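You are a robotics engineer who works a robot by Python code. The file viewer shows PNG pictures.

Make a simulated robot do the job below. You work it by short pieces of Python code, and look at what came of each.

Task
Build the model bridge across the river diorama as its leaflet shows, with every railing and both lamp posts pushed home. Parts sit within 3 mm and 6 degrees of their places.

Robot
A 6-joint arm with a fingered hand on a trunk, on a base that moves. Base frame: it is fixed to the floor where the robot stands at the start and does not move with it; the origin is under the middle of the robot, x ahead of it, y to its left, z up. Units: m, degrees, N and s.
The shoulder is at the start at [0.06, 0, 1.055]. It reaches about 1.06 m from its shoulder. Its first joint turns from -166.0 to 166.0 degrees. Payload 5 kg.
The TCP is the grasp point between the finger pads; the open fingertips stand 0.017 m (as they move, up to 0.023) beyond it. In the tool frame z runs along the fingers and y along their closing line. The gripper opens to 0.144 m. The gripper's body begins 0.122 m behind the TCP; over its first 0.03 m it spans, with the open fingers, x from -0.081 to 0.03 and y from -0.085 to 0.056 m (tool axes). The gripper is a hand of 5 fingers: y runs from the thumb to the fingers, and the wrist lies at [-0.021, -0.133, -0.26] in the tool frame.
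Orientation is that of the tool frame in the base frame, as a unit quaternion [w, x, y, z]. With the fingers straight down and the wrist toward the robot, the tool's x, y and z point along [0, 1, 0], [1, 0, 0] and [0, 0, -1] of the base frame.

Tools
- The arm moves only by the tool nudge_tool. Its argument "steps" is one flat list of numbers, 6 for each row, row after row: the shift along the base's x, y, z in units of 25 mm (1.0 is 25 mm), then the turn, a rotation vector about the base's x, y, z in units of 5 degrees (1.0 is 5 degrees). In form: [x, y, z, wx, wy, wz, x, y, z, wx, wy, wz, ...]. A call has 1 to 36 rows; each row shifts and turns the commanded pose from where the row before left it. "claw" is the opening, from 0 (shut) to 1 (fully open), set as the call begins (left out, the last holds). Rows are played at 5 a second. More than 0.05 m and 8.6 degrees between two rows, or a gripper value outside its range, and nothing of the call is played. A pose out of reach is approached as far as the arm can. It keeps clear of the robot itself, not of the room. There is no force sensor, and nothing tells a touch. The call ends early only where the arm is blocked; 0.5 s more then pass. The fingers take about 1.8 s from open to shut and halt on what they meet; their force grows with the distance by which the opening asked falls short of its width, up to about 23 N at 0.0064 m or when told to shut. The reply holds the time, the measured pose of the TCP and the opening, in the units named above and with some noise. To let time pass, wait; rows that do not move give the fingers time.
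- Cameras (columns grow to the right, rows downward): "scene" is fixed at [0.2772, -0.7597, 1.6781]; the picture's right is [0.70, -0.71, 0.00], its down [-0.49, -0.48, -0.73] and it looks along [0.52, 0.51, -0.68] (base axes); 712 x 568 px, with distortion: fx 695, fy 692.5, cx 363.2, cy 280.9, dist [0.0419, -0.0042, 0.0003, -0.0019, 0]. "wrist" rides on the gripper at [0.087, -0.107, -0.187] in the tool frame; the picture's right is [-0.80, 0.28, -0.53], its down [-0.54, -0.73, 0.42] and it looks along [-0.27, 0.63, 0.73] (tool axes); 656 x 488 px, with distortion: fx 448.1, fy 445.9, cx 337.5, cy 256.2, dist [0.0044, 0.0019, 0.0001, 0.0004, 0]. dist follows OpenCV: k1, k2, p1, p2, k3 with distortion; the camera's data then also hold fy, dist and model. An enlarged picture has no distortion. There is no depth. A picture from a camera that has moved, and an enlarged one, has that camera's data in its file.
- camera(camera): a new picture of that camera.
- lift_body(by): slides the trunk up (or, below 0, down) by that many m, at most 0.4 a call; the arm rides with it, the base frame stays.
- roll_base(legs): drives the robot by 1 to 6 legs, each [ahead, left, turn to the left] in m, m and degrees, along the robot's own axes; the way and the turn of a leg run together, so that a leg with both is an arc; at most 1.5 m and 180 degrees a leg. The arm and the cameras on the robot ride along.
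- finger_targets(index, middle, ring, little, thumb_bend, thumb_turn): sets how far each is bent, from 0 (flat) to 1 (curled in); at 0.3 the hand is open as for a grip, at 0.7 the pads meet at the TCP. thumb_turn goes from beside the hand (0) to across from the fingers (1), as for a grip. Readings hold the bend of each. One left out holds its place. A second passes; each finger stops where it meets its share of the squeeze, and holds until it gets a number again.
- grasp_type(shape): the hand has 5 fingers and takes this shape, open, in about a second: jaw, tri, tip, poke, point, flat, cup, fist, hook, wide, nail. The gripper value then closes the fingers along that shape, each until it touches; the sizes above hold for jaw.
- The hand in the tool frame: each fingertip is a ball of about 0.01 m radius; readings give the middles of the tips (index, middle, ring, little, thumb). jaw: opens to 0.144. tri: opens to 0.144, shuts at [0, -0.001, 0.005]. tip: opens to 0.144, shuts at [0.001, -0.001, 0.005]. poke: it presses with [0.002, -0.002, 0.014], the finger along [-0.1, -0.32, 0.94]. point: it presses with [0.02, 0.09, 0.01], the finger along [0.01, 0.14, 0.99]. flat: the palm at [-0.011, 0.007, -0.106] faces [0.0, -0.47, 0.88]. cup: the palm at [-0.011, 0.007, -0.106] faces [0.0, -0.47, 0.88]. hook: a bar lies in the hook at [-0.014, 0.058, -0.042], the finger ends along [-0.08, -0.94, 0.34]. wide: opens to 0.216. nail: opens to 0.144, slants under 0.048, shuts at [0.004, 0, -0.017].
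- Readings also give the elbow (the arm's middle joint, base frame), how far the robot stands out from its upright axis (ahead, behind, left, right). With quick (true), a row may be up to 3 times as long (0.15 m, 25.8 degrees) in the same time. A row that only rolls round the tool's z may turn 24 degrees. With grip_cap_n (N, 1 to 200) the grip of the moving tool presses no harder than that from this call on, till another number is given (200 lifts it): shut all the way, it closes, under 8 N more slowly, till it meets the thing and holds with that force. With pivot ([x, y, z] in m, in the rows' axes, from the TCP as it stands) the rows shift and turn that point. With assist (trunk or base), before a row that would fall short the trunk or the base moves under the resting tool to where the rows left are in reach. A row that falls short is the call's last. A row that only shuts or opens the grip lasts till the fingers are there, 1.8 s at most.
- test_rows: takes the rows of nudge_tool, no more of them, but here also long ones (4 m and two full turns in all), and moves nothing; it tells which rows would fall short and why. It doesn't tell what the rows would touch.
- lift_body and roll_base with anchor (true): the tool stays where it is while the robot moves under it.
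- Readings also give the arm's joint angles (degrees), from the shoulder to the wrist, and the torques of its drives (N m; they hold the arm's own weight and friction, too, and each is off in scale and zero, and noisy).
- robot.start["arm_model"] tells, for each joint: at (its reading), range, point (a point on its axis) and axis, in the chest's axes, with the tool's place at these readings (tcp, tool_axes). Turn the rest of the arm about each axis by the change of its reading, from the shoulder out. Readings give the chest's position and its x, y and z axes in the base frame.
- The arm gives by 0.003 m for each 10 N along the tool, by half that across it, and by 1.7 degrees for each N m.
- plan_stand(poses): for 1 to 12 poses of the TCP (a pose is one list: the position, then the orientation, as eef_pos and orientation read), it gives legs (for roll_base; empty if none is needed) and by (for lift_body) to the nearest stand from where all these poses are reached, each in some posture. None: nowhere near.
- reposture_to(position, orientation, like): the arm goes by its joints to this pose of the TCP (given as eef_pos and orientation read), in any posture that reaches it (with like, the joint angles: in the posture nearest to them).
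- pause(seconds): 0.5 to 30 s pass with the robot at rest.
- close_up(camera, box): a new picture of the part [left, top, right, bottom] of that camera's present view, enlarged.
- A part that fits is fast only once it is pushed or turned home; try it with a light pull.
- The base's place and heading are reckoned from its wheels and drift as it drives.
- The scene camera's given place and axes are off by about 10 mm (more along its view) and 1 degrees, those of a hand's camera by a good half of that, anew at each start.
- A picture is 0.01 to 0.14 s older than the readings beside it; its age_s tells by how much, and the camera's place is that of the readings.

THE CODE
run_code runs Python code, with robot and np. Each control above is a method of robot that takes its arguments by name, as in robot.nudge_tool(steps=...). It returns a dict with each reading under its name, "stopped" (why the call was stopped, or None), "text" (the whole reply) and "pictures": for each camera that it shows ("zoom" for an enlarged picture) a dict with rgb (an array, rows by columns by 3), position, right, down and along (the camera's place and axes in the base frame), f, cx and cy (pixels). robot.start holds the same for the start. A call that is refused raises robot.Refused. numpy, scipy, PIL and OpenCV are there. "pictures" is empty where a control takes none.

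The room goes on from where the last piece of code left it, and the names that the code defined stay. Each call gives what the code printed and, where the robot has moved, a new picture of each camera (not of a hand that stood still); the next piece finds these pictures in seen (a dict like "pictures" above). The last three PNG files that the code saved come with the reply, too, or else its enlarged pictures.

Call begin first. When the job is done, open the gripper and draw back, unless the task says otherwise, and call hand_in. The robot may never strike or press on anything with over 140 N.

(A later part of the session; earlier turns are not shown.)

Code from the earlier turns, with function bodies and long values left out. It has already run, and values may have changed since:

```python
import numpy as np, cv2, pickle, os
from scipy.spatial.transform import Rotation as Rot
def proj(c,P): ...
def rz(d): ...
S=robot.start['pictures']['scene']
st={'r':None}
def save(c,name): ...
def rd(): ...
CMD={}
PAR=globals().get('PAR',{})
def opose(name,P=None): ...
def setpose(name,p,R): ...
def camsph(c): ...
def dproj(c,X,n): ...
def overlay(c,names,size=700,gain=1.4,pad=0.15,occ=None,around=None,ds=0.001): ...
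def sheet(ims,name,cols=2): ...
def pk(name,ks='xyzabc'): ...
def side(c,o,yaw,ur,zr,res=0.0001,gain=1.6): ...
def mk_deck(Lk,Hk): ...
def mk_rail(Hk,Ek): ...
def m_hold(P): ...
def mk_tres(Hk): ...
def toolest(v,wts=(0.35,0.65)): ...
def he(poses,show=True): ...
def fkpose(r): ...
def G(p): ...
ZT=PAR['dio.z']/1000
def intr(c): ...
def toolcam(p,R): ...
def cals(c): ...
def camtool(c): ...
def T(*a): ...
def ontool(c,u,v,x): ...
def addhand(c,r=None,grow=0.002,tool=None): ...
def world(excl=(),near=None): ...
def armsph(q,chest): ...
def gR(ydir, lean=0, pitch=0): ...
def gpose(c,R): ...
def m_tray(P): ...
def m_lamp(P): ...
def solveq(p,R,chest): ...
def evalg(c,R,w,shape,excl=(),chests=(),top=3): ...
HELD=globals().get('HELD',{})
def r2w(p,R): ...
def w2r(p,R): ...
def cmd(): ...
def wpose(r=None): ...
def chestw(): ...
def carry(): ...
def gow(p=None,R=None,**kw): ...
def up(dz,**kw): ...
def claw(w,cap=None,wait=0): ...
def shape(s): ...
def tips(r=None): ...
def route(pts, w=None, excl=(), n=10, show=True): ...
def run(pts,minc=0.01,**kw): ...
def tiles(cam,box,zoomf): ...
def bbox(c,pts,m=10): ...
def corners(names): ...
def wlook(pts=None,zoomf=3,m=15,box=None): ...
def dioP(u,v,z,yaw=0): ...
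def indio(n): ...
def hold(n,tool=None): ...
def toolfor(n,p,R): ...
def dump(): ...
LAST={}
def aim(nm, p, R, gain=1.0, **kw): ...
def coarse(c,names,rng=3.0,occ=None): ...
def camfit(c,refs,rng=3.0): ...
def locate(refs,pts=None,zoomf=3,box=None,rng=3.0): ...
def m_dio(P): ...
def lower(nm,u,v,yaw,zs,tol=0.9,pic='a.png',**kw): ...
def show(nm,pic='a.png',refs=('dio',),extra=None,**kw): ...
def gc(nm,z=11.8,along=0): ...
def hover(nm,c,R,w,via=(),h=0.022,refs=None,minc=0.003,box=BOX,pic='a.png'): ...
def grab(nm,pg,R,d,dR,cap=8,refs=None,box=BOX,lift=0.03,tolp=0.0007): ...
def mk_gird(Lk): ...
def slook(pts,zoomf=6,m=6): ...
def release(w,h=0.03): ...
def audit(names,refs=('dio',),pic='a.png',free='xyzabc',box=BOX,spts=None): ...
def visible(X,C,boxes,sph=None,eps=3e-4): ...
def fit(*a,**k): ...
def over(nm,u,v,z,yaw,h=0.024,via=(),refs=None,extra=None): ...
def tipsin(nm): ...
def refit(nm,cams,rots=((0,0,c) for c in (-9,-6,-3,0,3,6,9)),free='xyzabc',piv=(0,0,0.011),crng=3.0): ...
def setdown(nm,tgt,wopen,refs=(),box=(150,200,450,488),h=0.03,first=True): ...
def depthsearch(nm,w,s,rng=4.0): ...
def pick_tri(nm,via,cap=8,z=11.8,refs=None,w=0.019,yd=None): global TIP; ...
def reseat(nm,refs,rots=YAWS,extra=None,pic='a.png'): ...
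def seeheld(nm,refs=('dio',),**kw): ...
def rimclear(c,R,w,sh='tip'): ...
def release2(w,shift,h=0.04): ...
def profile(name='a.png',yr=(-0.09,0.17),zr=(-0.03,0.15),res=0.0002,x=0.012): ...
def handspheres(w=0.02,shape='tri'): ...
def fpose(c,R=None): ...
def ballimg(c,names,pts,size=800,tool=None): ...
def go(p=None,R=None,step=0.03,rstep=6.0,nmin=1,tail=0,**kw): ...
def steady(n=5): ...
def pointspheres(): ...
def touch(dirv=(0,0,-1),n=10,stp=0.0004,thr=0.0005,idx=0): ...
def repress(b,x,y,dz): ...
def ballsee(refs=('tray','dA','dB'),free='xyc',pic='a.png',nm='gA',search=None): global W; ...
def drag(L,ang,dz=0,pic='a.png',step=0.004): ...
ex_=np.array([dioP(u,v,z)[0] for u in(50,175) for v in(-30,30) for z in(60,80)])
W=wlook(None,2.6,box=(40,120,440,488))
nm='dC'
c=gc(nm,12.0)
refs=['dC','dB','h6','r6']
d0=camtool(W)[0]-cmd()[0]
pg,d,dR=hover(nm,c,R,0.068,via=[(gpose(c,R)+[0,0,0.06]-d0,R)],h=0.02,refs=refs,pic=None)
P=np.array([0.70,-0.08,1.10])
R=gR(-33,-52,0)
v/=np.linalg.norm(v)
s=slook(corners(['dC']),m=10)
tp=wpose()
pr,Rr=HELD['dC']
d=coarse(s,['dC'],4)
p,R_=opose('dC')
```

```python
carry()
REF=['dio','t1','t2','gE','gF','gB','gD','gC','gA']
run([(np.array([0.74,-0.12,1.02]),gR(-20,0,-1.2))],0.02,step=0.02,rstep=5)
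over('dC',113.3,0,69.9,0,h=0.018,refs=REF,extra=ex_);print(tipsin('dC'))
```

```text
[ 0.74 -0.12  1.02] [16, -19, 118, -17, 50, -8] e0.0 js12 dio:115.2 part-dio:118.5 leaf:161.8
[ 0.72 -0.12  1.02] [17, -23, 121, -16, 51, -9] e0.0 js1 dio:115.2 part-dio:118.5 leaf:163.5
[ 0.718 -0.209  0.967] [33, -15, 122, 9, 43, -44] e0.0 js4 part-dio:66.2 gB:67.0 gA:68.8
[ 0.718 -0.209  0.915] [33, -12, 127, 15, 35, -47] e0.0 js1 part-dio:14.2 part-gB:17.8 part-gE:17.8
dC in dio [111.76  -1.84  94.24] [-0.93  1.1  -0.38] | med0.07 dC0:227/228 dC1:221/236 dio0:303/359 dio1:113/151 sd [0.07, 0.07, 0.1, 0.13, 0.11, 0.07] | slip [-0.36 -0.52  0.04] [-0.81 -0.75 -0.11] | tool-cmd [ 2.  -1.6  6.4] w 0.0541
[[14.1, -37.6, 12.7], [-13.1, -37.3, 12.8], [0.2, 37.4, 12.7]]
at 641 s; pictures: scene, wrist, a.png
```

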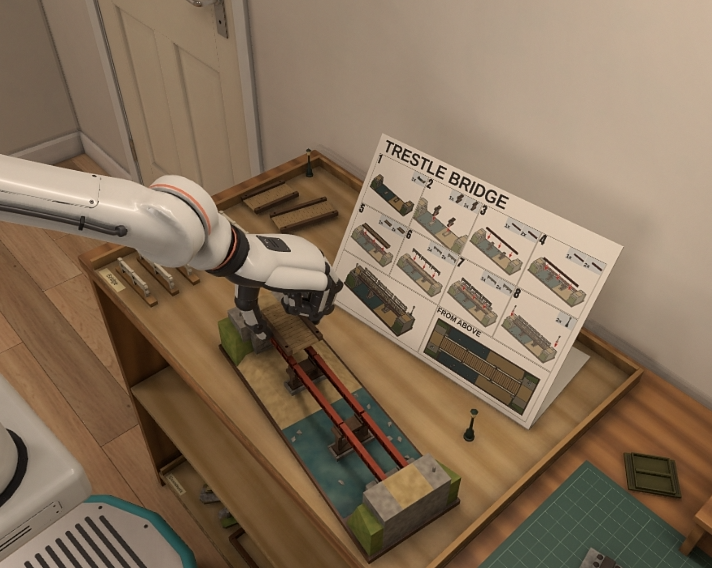

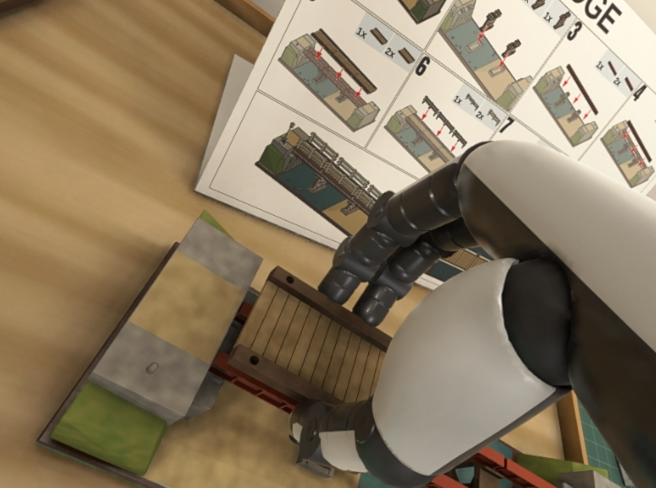

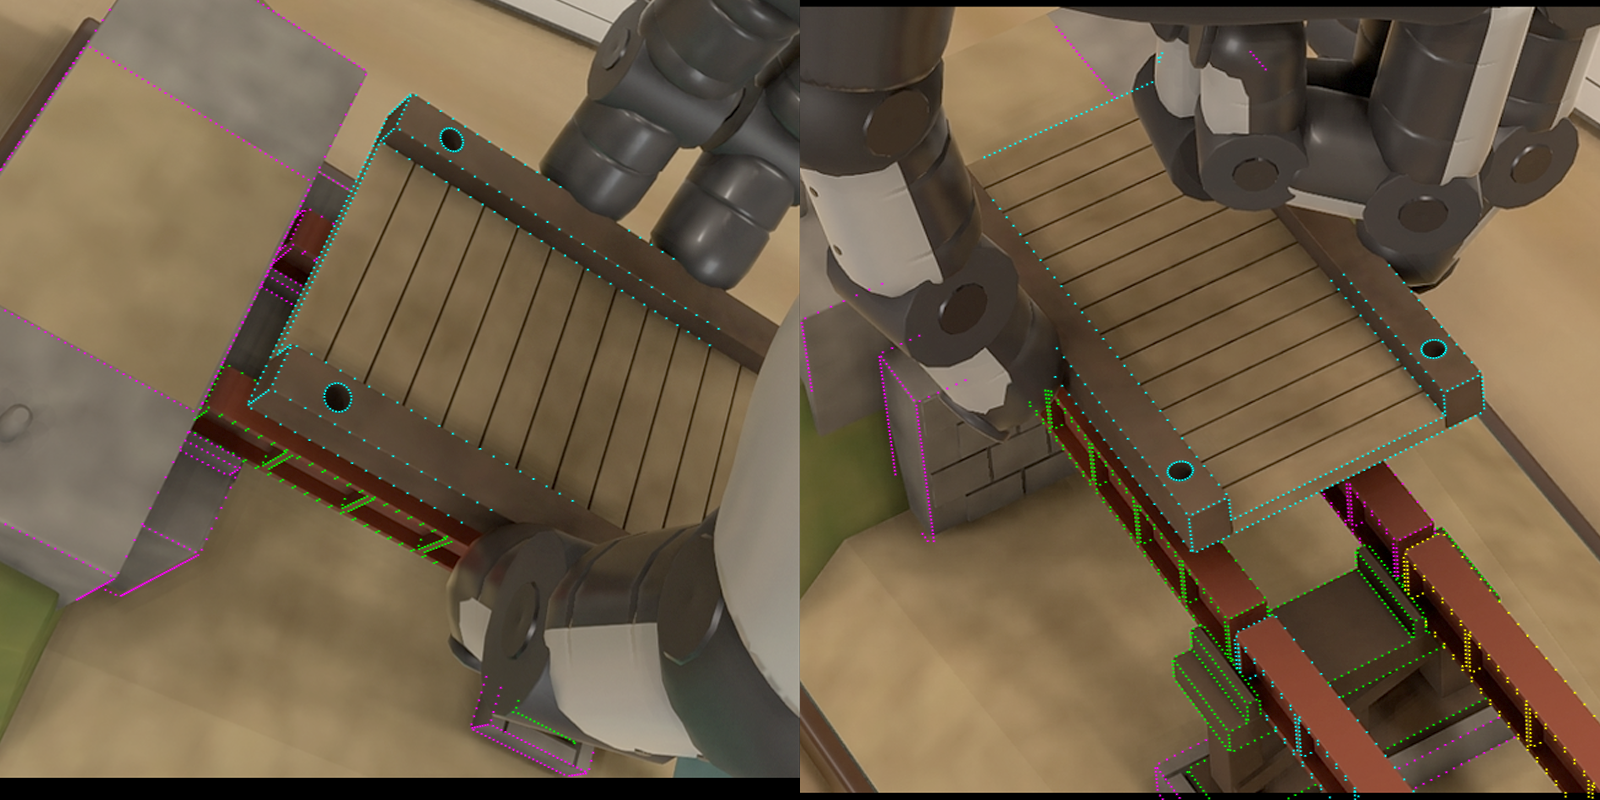

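```python
def aim2(nm,p,R,g=0.7,gr=0.7,**kw):
    pp,RR=LAST['part'];dR=Rot.from_rotvec(gr*Rot.from_matrix(R@RR.T).as_rotvec()).as_matrix();tp=LAST['tool'];pc,Rc=cmd()
    dv=(np.array(p)-pp);big=np.linalg.norm(dv[:2])>0.0012;dv=dv*([1,1,1] if big else [g,g,1])
    return gow(pc+dv+(dR@(tp[0]-pp)-(tp[0]-pp)),dR@Rc,**kw)
def lower(nm,u,v,yaw,zs,tol=0.9,pic='a.png',**kw):
    ok=True
    for i,z in enumerate(zs):
        aim2(nm,*dioP(u,v,z,yaw),gr=1.0 if i==0 else 0.7,step=0.003);seeheld(nm,pic=None,**kw)
        pp,an=indio(nm);e=np.abs(pp-[u,v,z]).max();ea=max(abs(an[0]),abs(an[1]),abs((an[2]-yaw+180)%360-180))
        if e>(tol if i else 2.0) or ea>2.0: print('off by',e,ea);ok=False;break
    show(nm,pic,**kw);return ok
ok=lower('dC',113.3,-0.15,0,[83,79,76.6,74.4,72,70.0],refs=REF,extra=ex_);print(ok)
```

```text
dC in dio [115.2   -1.02  82.53] [0.36 0.84 0.17] | med0.07 dC0:223/224 dC1:220/239 dio0:278/332 dio1:116/149 sd [0.07, 0.06, 0.1, 0.13, 0.1, 0.06] | slip [0.1  0.37 0.5 ] [ 0.25 -0.89 -0.  ] | tool-cmd [2.9 0.1 6.4] w 0.052
dC in dio [113.22   0.7   78.96] [0.1  0.48 0.19] | med0.06 dC0:224/225 dC1:220/230 dio0:259/309 dio1:99/139 sd [0.07, 0.07, 0.11, 0.13, 0.13, 0.07] | slip [ 0.01  0.01 -0.01] [ 0.   -0.01 -0.01] | tool-cmd [2.1 0.2 6.4] w 0.052
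dC in dio [112.74   0.24  76.61] [-0.17  0.17 -0.35] | med0.06 dC0:221/224 dC1:209/231 dio0:251/307 dio1:99/134 sd [0.08, 0.09, 0.12, 0.14, 0.16, 0.08] | slip [-0.   -0.02 -0.04] [ 0.01 -0.02  0.  ] | tool-cmd [ 1.8 -0.2  6.3] w 0.052
dC in dio [113.74   0.53  74.54] [ 0.69 -0.7  -0.47] | med0.07 dC0:224/227 dC1:213/229 dio0:247/289 dio1:93/132 sd [0.08, 0.08, 0.12, 0.14, 0.15, 0.08] | slip [ 0.73 -0.2  -0.18] [0.36 0.47 0.67] | tool-cmd [ 1.5 -0.4  6.3] w 0.0539
dC in dio [113.87   0.3   72.12] [ 0.08 -0.27 -0.44] | med0.07 dC0:216/228 dC1:218/228 dio0:245/280 dio1:88/120 sd [0.07, 0.07, 0.11, 0.13, 0.12, 0.07] | slip [ 0.07 -0.1  -0.15] [ 0.05  0.06 -0.03] | tool-cmd [1.4 0.  6.2] w 0.0539
dC in dio [113.43  -0.08  70.37] [-0.58  0.11 -0.11] | med0.07 dC0:226/228 dC1:220/229 dio0:242/279 dio1:119/147 sd [0.07, 0.06, 0.1, 0.13, 0.1, 0.06] | slip [-0.45 -0.21 -0.16] [-0.6  -0.46  0.14] | tool-cmd [1.7 0.3 6.5] w 0.054
True
at 648 s; pictures: scene, wrist, a.png
```

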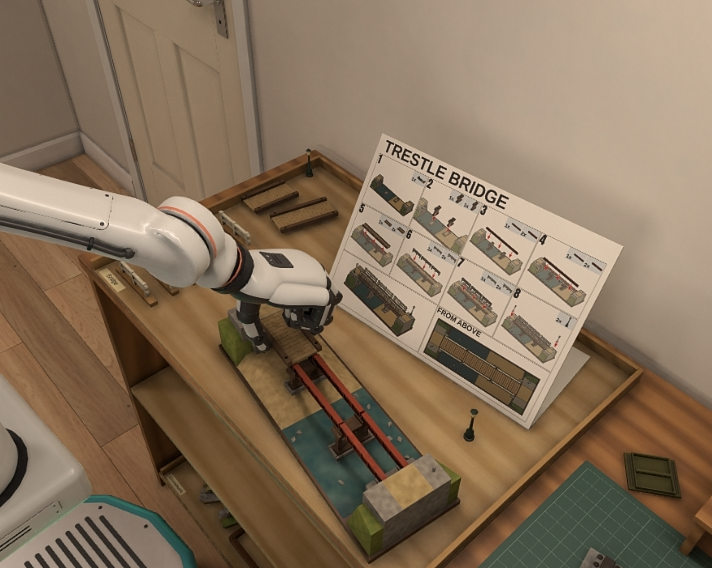

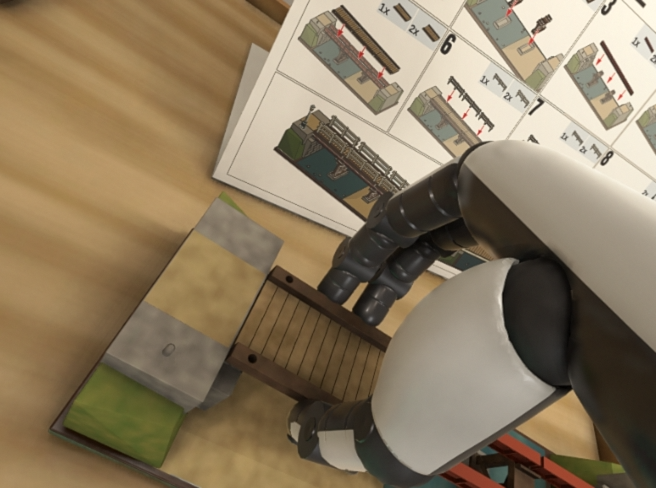

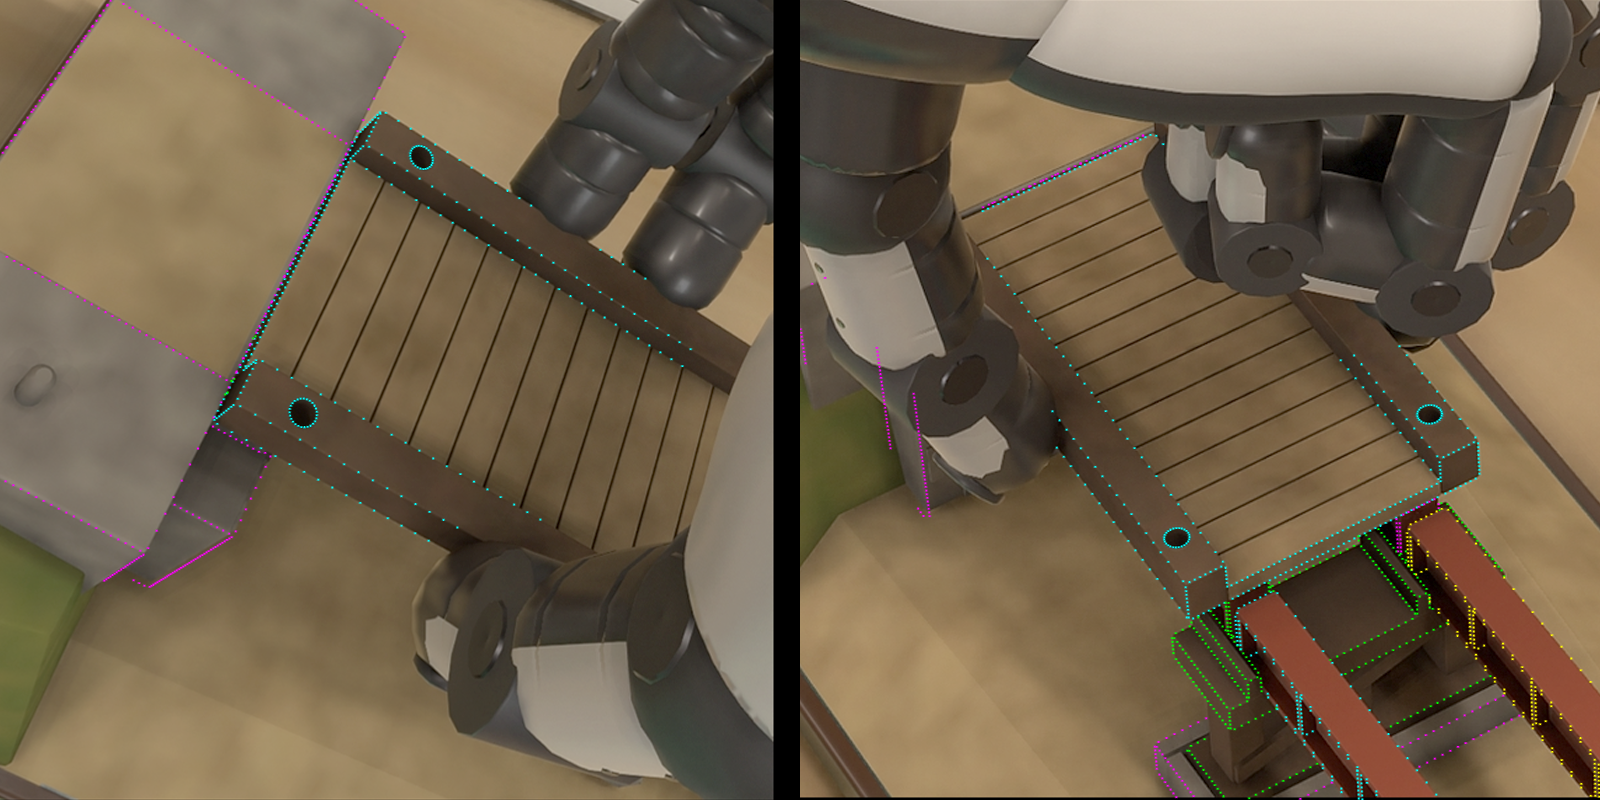

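```python
up(-0.0003);release(0.068,0.045)
audit(['dC'],refs=REF)
dump()
```

```text
open 0.067 [[12.9, 43.1, 6.3], [-12.9, 44.3, 4.5], [0.2, -46.5, 4.2]]
  dC [112.68   1.55  63.72] [-0.45  0.08  0.04] 0:85/247 1:81/303
at 653 s; pictures: scene, wrist, a.png
```

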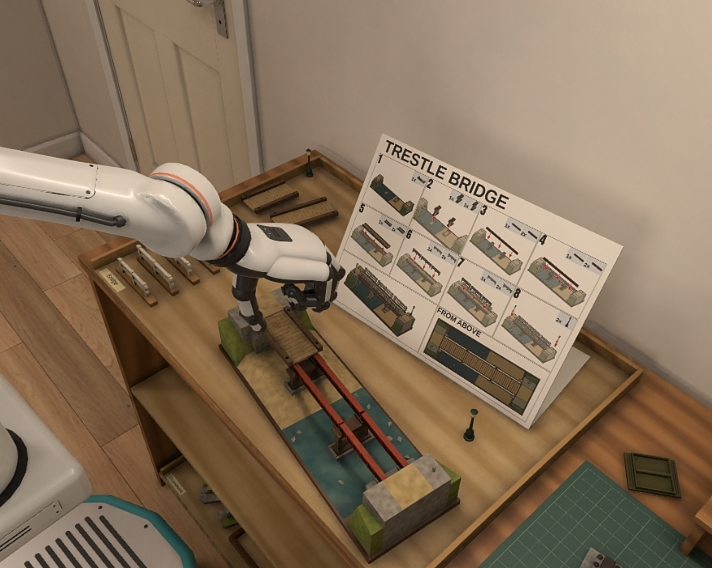

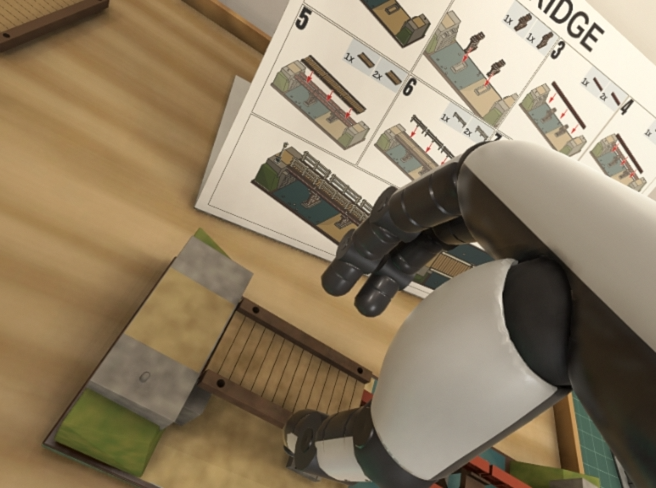

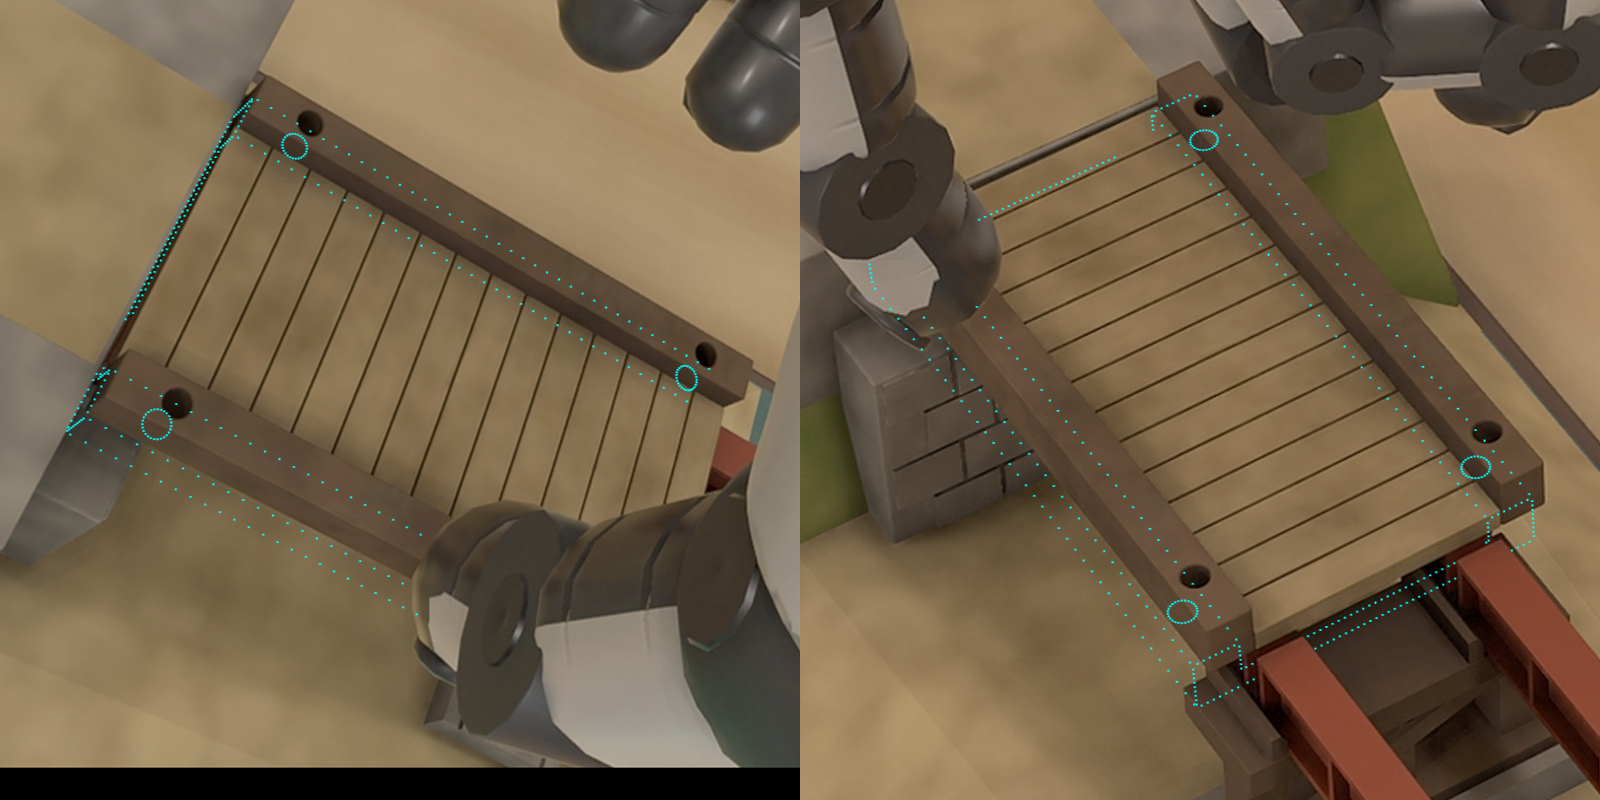

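```python
def refitD(names,refs,cams=None,free='xyzabc',pic='a.png'):
    cams=cams or LAST['cams'];camfit(cams[0],list(refs)+list(names))
    i_=fit(list(names)+list(refs),cams,[k for n in names for k in pk(n,free)],list(range(len(cams))),rngs=(1.0,0.6,0.4,0.3),verbose=False,prior={k:(0.6 if k[-1] in 'xyz' else 1.0) for n in names for k in pk(n)})
    for n in names: print(' ',n,*indio(n),' '.join('%d:%d/%d'%(k[0],*v) for k,v in i_['cams'].items() if k[1]==n))
    if pic: sheet([overlay(c,list(names),800,pad=0.1) for c in cams],pic)
setpose('dC',*dioP(113.4,-0.1,70,0));refitD(['dC'],REF)
def release(w,h=0.03):
    for n in HELD:
        if np.linalg.norm(opose(n)[0]-LAST['part'][0])<0.012: setpose(n,*LAST['part'])
    HELD.clear();claw(w,wait=3);print('open',st['r']['grip_width'],tips());up(0.012,step=0.004);up(h-0.012,step=0.01)
dump()
```

```text
dC [113.08  -0.33  70.01] [ 0.15 -0.15  0.71] 0:273/285 1:334/352
at 653 s; pictures: a.png
```

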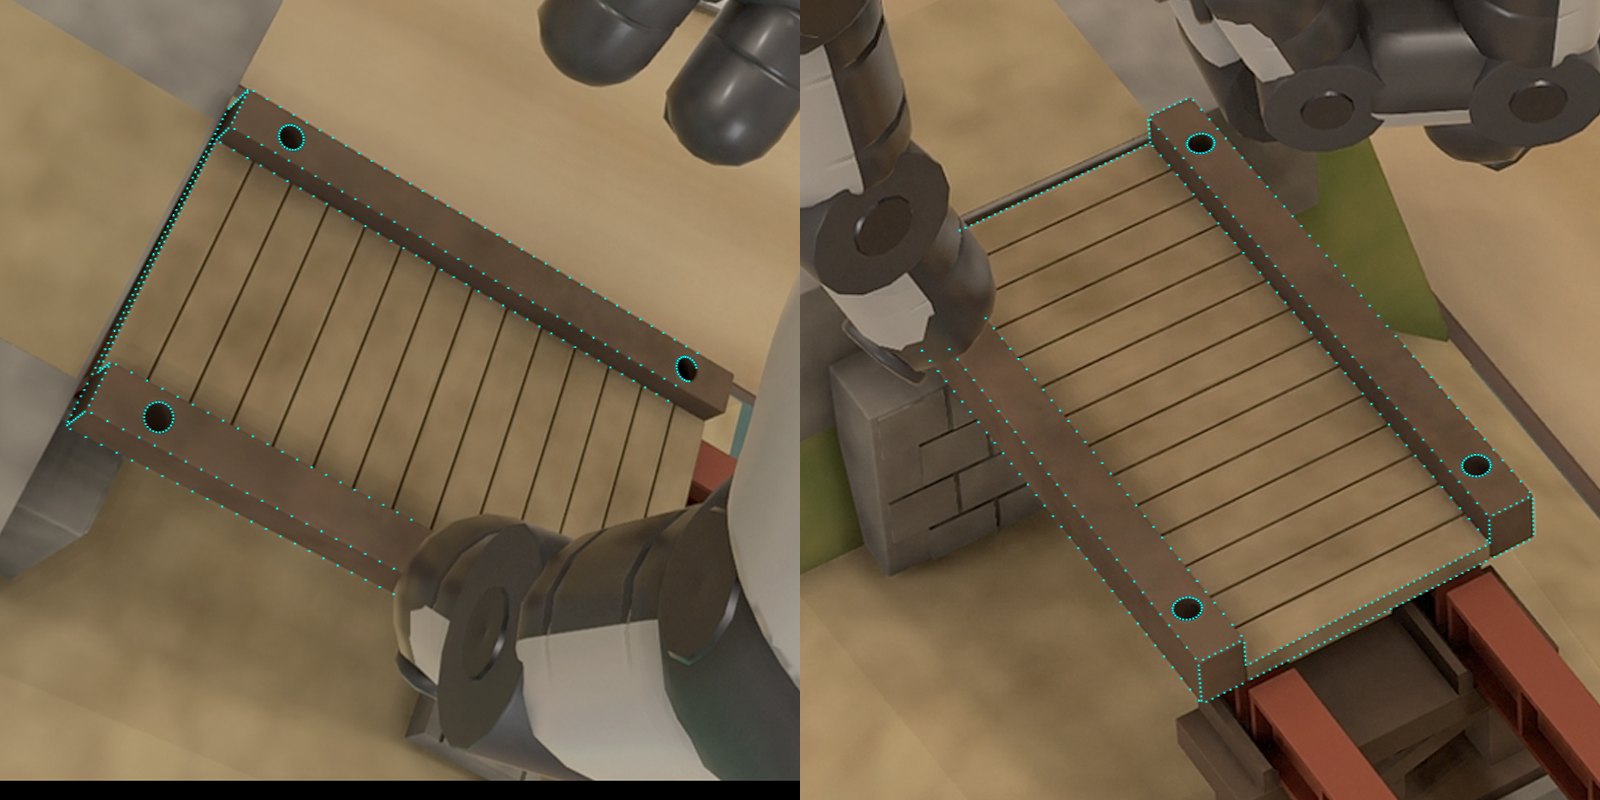

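```python
nm='dB';R=gR(PAR[nm+'.c'],0,-1)
run([(np.array([0.72,-0.2,0.99]),gR(-12,0,-1)),(np.array([0.88,0.03,0.97]),R)],0.01)
claw(0.121,wait=4);rd();print(tips(),st['r']['grip_width'])
claw(0.136,wait=3);rd();print(tips(),st['r']['grip_width'])
run([(gpose(gc(nm,10),R)+[0,0,0.05],R)],0.01)
refs=['dB','dA','tray','h6','r6']
W=wlook(None,2.6,box=(40,100,440,488));camfit(W,refs);fit(refs,[W],pk('dB','xyc'),[0],rngs=(0.8,0.5,0.3));print((camtool(W)[0]-cmd()[0])*1000)
save(overlay(W,['dB','dA'],900,around=corners(['dB']),pad=0.4),'a.png')
```

```text
[ 0.72 -0.2   0.99] [33, -15, 119, 7, 49, -44] e0.0 js1 dC:32.4 gB:44.5 gA:46.2
[0.88 0.03 0.97] [-7, 3, 104, -35, 47, 25] e0.0 js8 dC:75.9 dio:78.8 leaf:80.9
[[11.9, 69.8, 5.4], [-11.5, 70.7, 5.5], [0.7, -72.1, 4.0]] 0.1211
[[12.5, 78.6, 6.0], [-12.5, 78.0, 6.3], [-0.2, -79.1, 3.7]] 0.1344
[0.997 0.057 0.874] [-8, 26, 87, -38, 41, 33] e0.0 js2 dB:38.6 r6:43.3 tray:48.7
n 743 median mm 0.041 inl 0.93 dB.x=996.73(0.08) dB.y=57.23(0.06) dB.c=-17.65(0.06)
[0.9327 0.8786 7.1896]
at 664 s; pictures: scene, wrist, a.png
```

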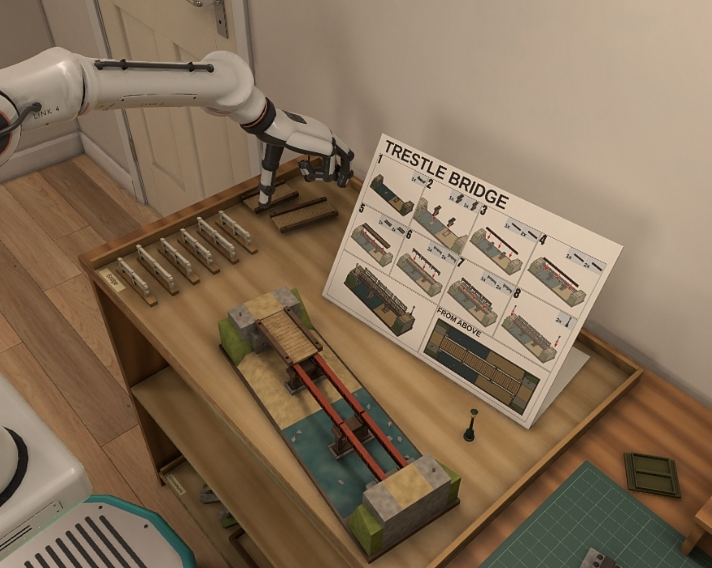

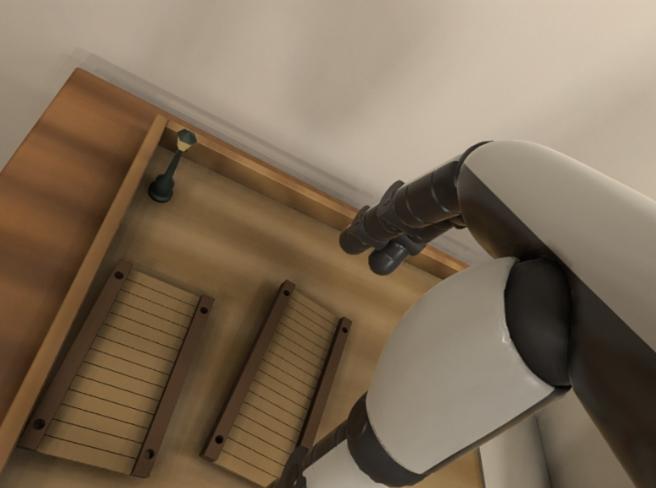

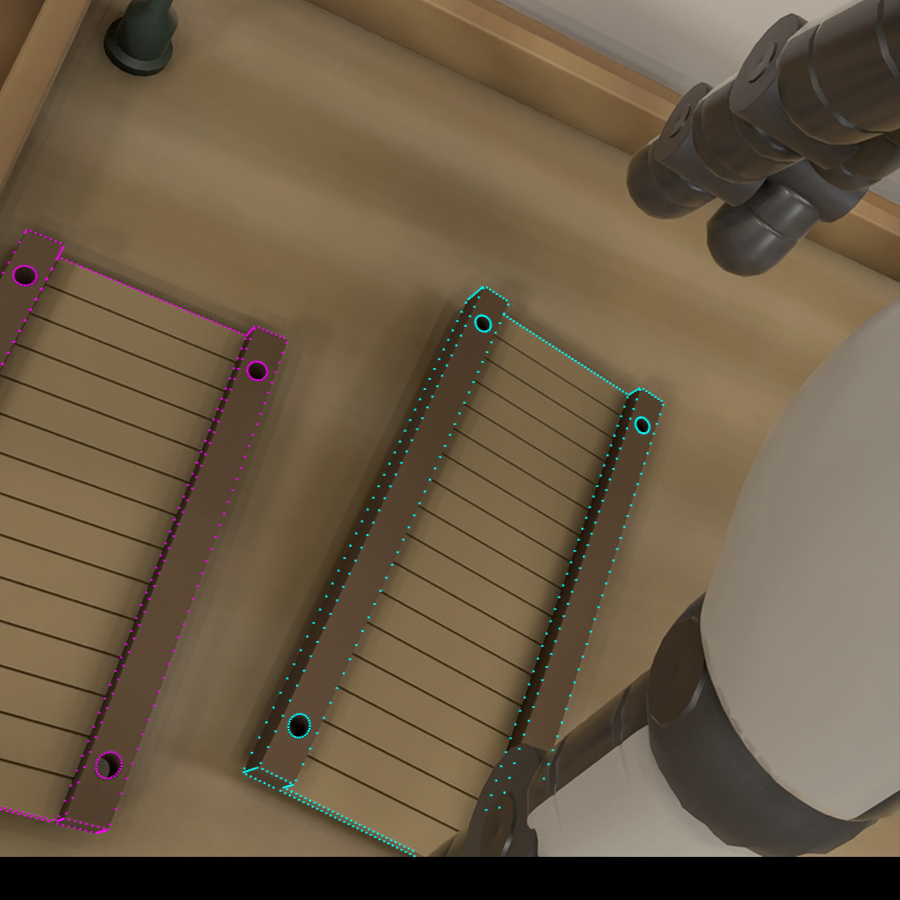

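```python
TIP=np.array([0.0,-0.0009,0.0047])
nm='dB';R=gR(PAR[nm+'.c'],0,-0.7);c=gc(nm,10.1);pg=gpose(c,R);d=camtool(W)[0]-cmd()[0];dR=camtool(W)[1]@cmd()[1].T
BX2=(40,100,440,488)
gow(pg-d+[0,0,0.018],dR.T@R,step=0.01);W,d=locate(refs,box=BX2,zoomf=2.6);dR=camtool(W)[1]@cmd()[1].T
grab(nm,pg,R,d,dR,cap=8,refs=refs,box=BX2,lift=0.012)
seeheld(nm,refs=['dA','tray'],box=BX2);print(tipsin(nm))
```

```text
loc n700 med0.04 inl0.96 seen-cmd [2.26 0.1  6.78] [-0.34  0.33 -0.27] read-cmd [ 2.49 -0.39  7.07]
loc n684 med0.04 inl0.97 seen-cmd [1.62 0.22 6.47] [-0.42  0.03 -0.4 ] read-cmd [ 2.01 -0.57  6.83]
closed 0.1176 [[12.4, 68.6, 6.3], [-11.7, 70.3, 5.1], [-0.2, -70.7, 3.6]]
dB in dio [ 434.44 -215.38    9.88] [ -0.     0.13 -95.17] | med0.04 dB0:239/244 dB1:209/267 dA0:375/386 dA1:240/259 sd [0.08, 0.06, 0.09, 0.11, 0.08, 0.05] | slip [0.28 0.77 1.07] [ 0.01 -0.17 -0.22] | tool-cmd [0.4 0.8 5.4] w 0.1174
[[68.8, 11.8, 10.5], [70.4, -12.3, 11.6], [-70.6, -0.2, 11.4]]
at 672 s; pictures: scene, wrist, a.png
```

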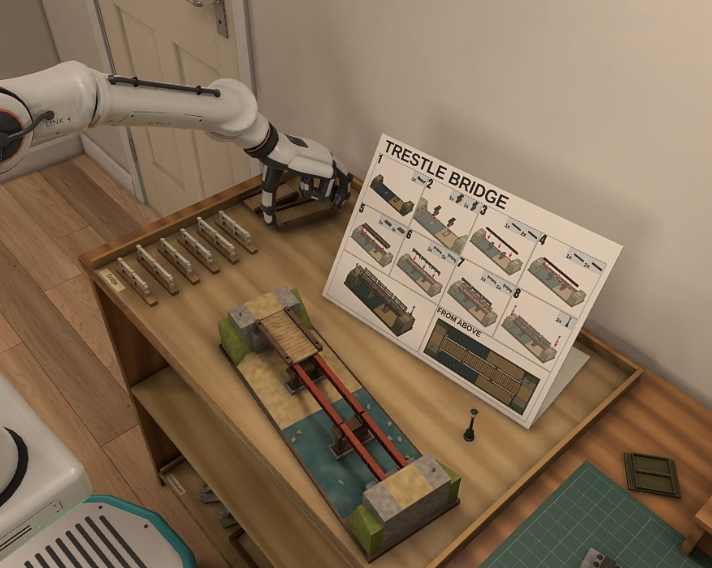

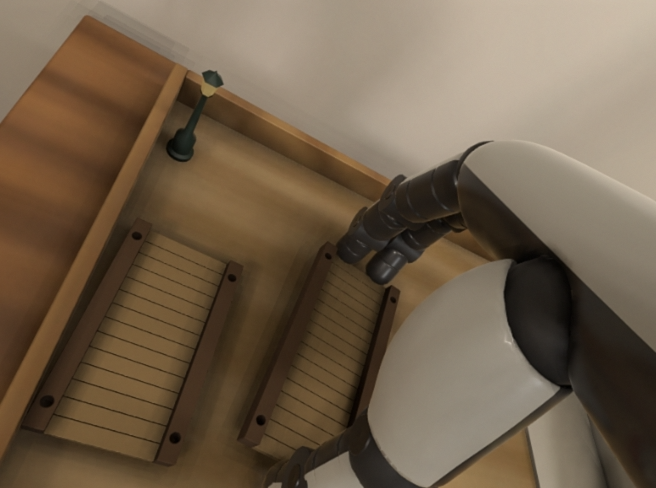

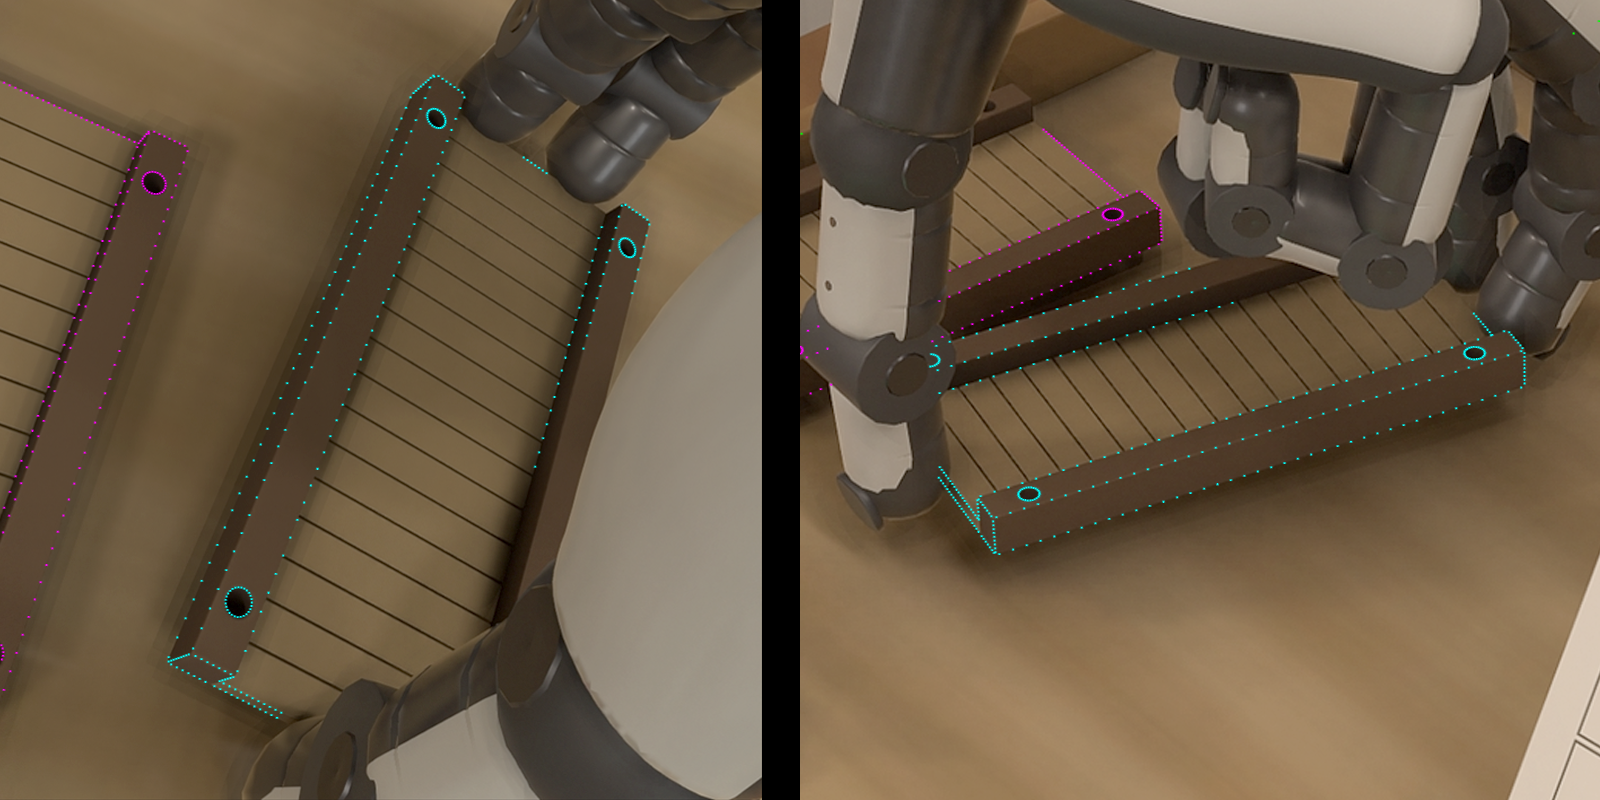

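```python
def rebase(tool=None):
    p,R=tool or LAST['tool'];CMD['p'],CMD['R']=w2r(p,R);carry()
rebase()
tgt=(np.array([0.862,-0.026,ZT]),rz(-6))
pt,Rt=toolfor('dB',*tgt)
run([(np.array([0.975,-0.012,pt[2]+0.010]),Rt),(pt+[0,0,0.010],Rt),(pt+[0,0,0.004],Rt)],0.002,step=0.008)
setdown('dB',tgt,0.136,refs=['h6','r6','h5','r5','h4','r4','dA'],box=BX2,h=0.04)
```

```text
[ 0.975 -0.012  0.836] [2, 23, 96, -13, 26, 3] e0.0 js5 tray:10.5 part-tray:15.6 part-dA:30.7
[ 0.862 -0.026  0.836] [4, 7, 118, -8, 19, 0] e0.0 js2 tray:10.5 part-tray:15.8 leaf:19.2
[ 0.862 -0.026  0.83 ] [4, 8, 118, -8, 19, 0] e0.0 js0 tray:4.5 part-tray:9.8 leaf:25.3
dB in dio [ 321.75 -103.72    5.05] [ -0.31   0.54 -83.32] | med0.03 dB0:232/243 dB1:243/257 h60:65/65 h61:37/40 sd [0.08, 0.07, 0.12, 0.11, 0.08, 0.05] | slip [-0.43  0.04  0.21] [ 0.15 -0.27 -0.13] | tool-cmd [ 1.2 -1.8  1.3] w 0.1166
over target [ 1.1 -2.2  5. ] [-0.3, 0.5, -5.7]
dB in dio [ 323.28 -102.49    0.11] [  0.1    0.04 -83.34] | med0.03 dB0:232/243 dB1:242/263 h60:66/67 h61:34/37 sd [0.08, 0.07, 0.13, 0.11, 0.08, 0.05] | slip [ 0.11  0.02 -0.2 ] [0.11 0.32 0.02] | tool-cmd [ 1.4 -2.3  0.9] w 0.1166
down [ 0.2 -0.5  0.1] [0.1, 0.0, -5.7]
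open 0.1349 [[12.3, 77.4, 5.0], [-11.8, 78.1, 5.3], [0.3, -80.5, 4.5]]
refit {(0, 'dB'): (331, 343)} [861.9, -26.5, 810.0, 0.0, 0.0, -5.7]
n 1631 median mm 0.036 inl 0.90 dB.x=861.94(0.04) dB.y=-26.45(0.03) dB.c=-5.74(0.04)
at 684 s; pictures: scene, wrist, a.png
```

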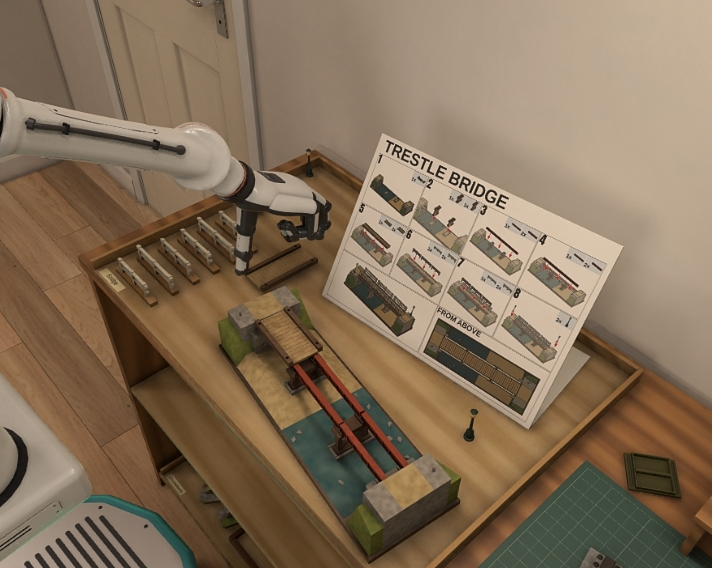

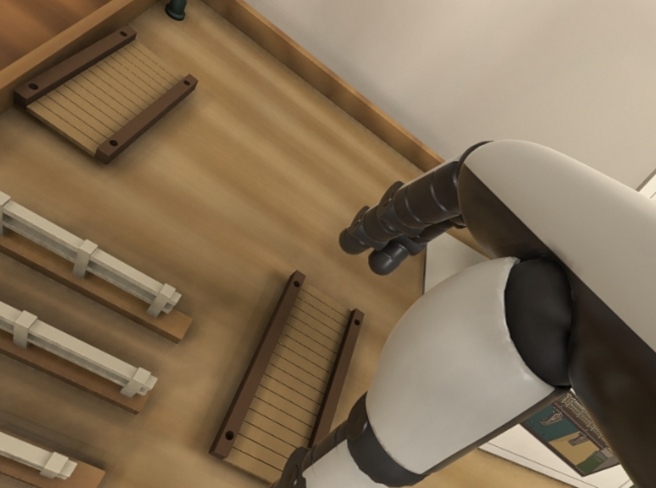

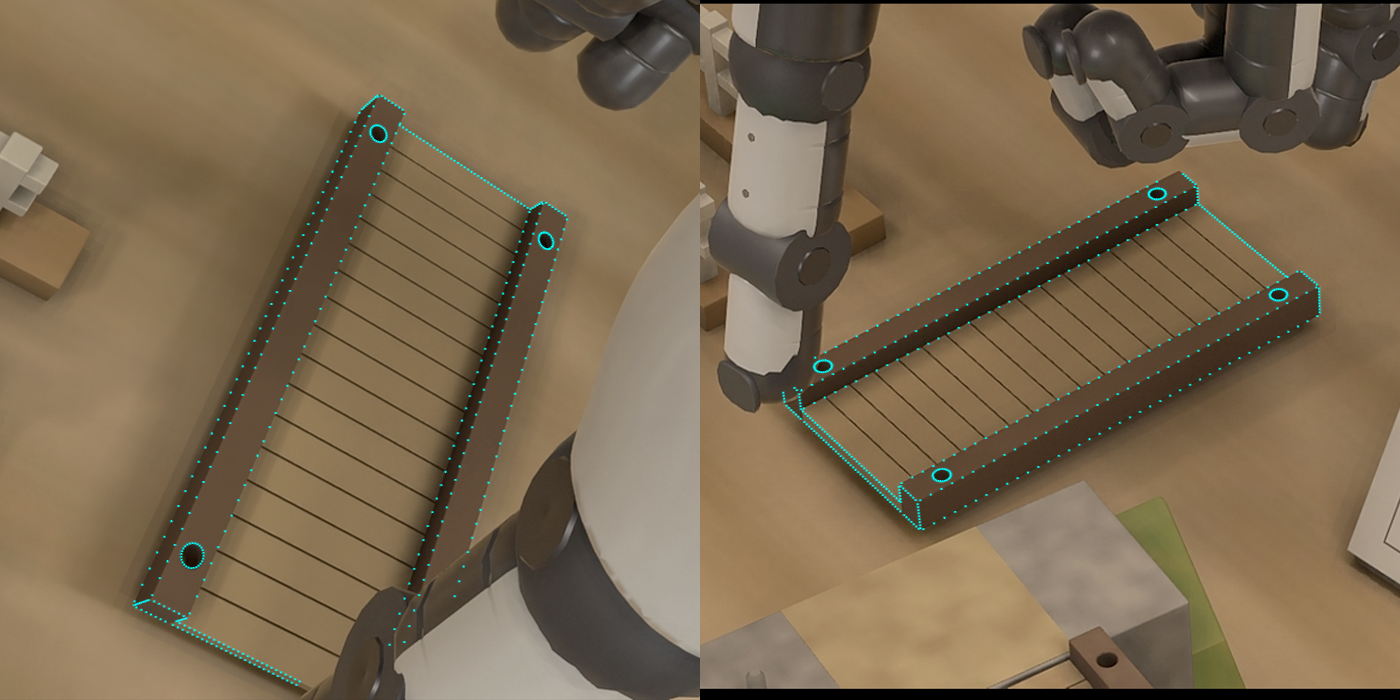

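```python
def pick_deck(nm,refs):
    global TIP
    TIP=np.array([0.0,-0.0012,0.0045]);R=gR(PAR[nm+'.c']-90,0,-1.2);c=gc(nm,11.6)
    run([(np.array([0.85,-0.02,0.93]),cmd()[1])],0.005);claw(0.068,wait=3)
    pg,d,dR=hover(nm,c,R,0.068,via=[(gpose(c,R)+[0,0,0.10],R)],h=0.02,refs=refs,pic=None)
    grab(nm,pg,R,d,dR,cap=8,refs=refs,lift=0.03)
    seeheld(nm,refs=refs[1:]);rebase();print(tipsin(nm))
pick_deck('dB',['dB','h6','r6','h5','r5','dA'])
```

```text
[ 0.85 -0.02  0.93] [3, -1, 114, -11, 34, -4] e0.0 js1 dB:35.5 leaf:41.8 tray:45.4
[ 0.862 -0.028  0.926] [-12, 24, 83, -70, 105, 80] e0.0 js22 leaf:55.3 dio:73.6 r6:75.3
[ 0.862 -0.028  0.846] [-12, 27, 89, -66, 95, 91] e0.0 js1 dB:10.3 tray:20.7 h6:25.4
loc n243 med0.04 inl0.97 seen-cmd [ 1.25 -1.53 -0.29] [0.1  0.12 0.26] read-cmd [ 1.4  -2.11 -0.31]
tips [[12.3, 43.7, 6.5], [-11.7, 44.2, 4.9], [-0.6, -44.9, 3.8]] w 0.0673
loc n237 med0.05 inl0.96 seen-cmd [ 1.48 -1.68 -0.86] [0.15 0.23 0.5 ] read-cmd [ 1.86 -1.99 -0.77]
closed 0.0521 [[11.3, 34.2, 6.0], [-12.0, 35.0, 4.6], [0.2, -41.3, 4.0]]
no edges for ['h6', 'r6', 'h5', 'r5', 'dA']
dB in dio [ 324.58 -101.98   29.26] [ -0.75  -0.13 -82.67] | med0.05 dB0:215/221 dB1:203/222 h61:69/73 sd [0.32, 0.41, 0.44, 0.13, 0.11, 0.08] | slip [-0.56 -1.55  1.3 ] [-0.48 -0.02 -0.96] | tool-cmd [ 1.9 -1.8 -0.3] w 0.0517
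[[11.2, -37.2, 11.9], [-12.1, -37.6, 13.3], [0.7, 38.3, 12.3]]
at 699 s; pictures: scene, wrist, a.png
```

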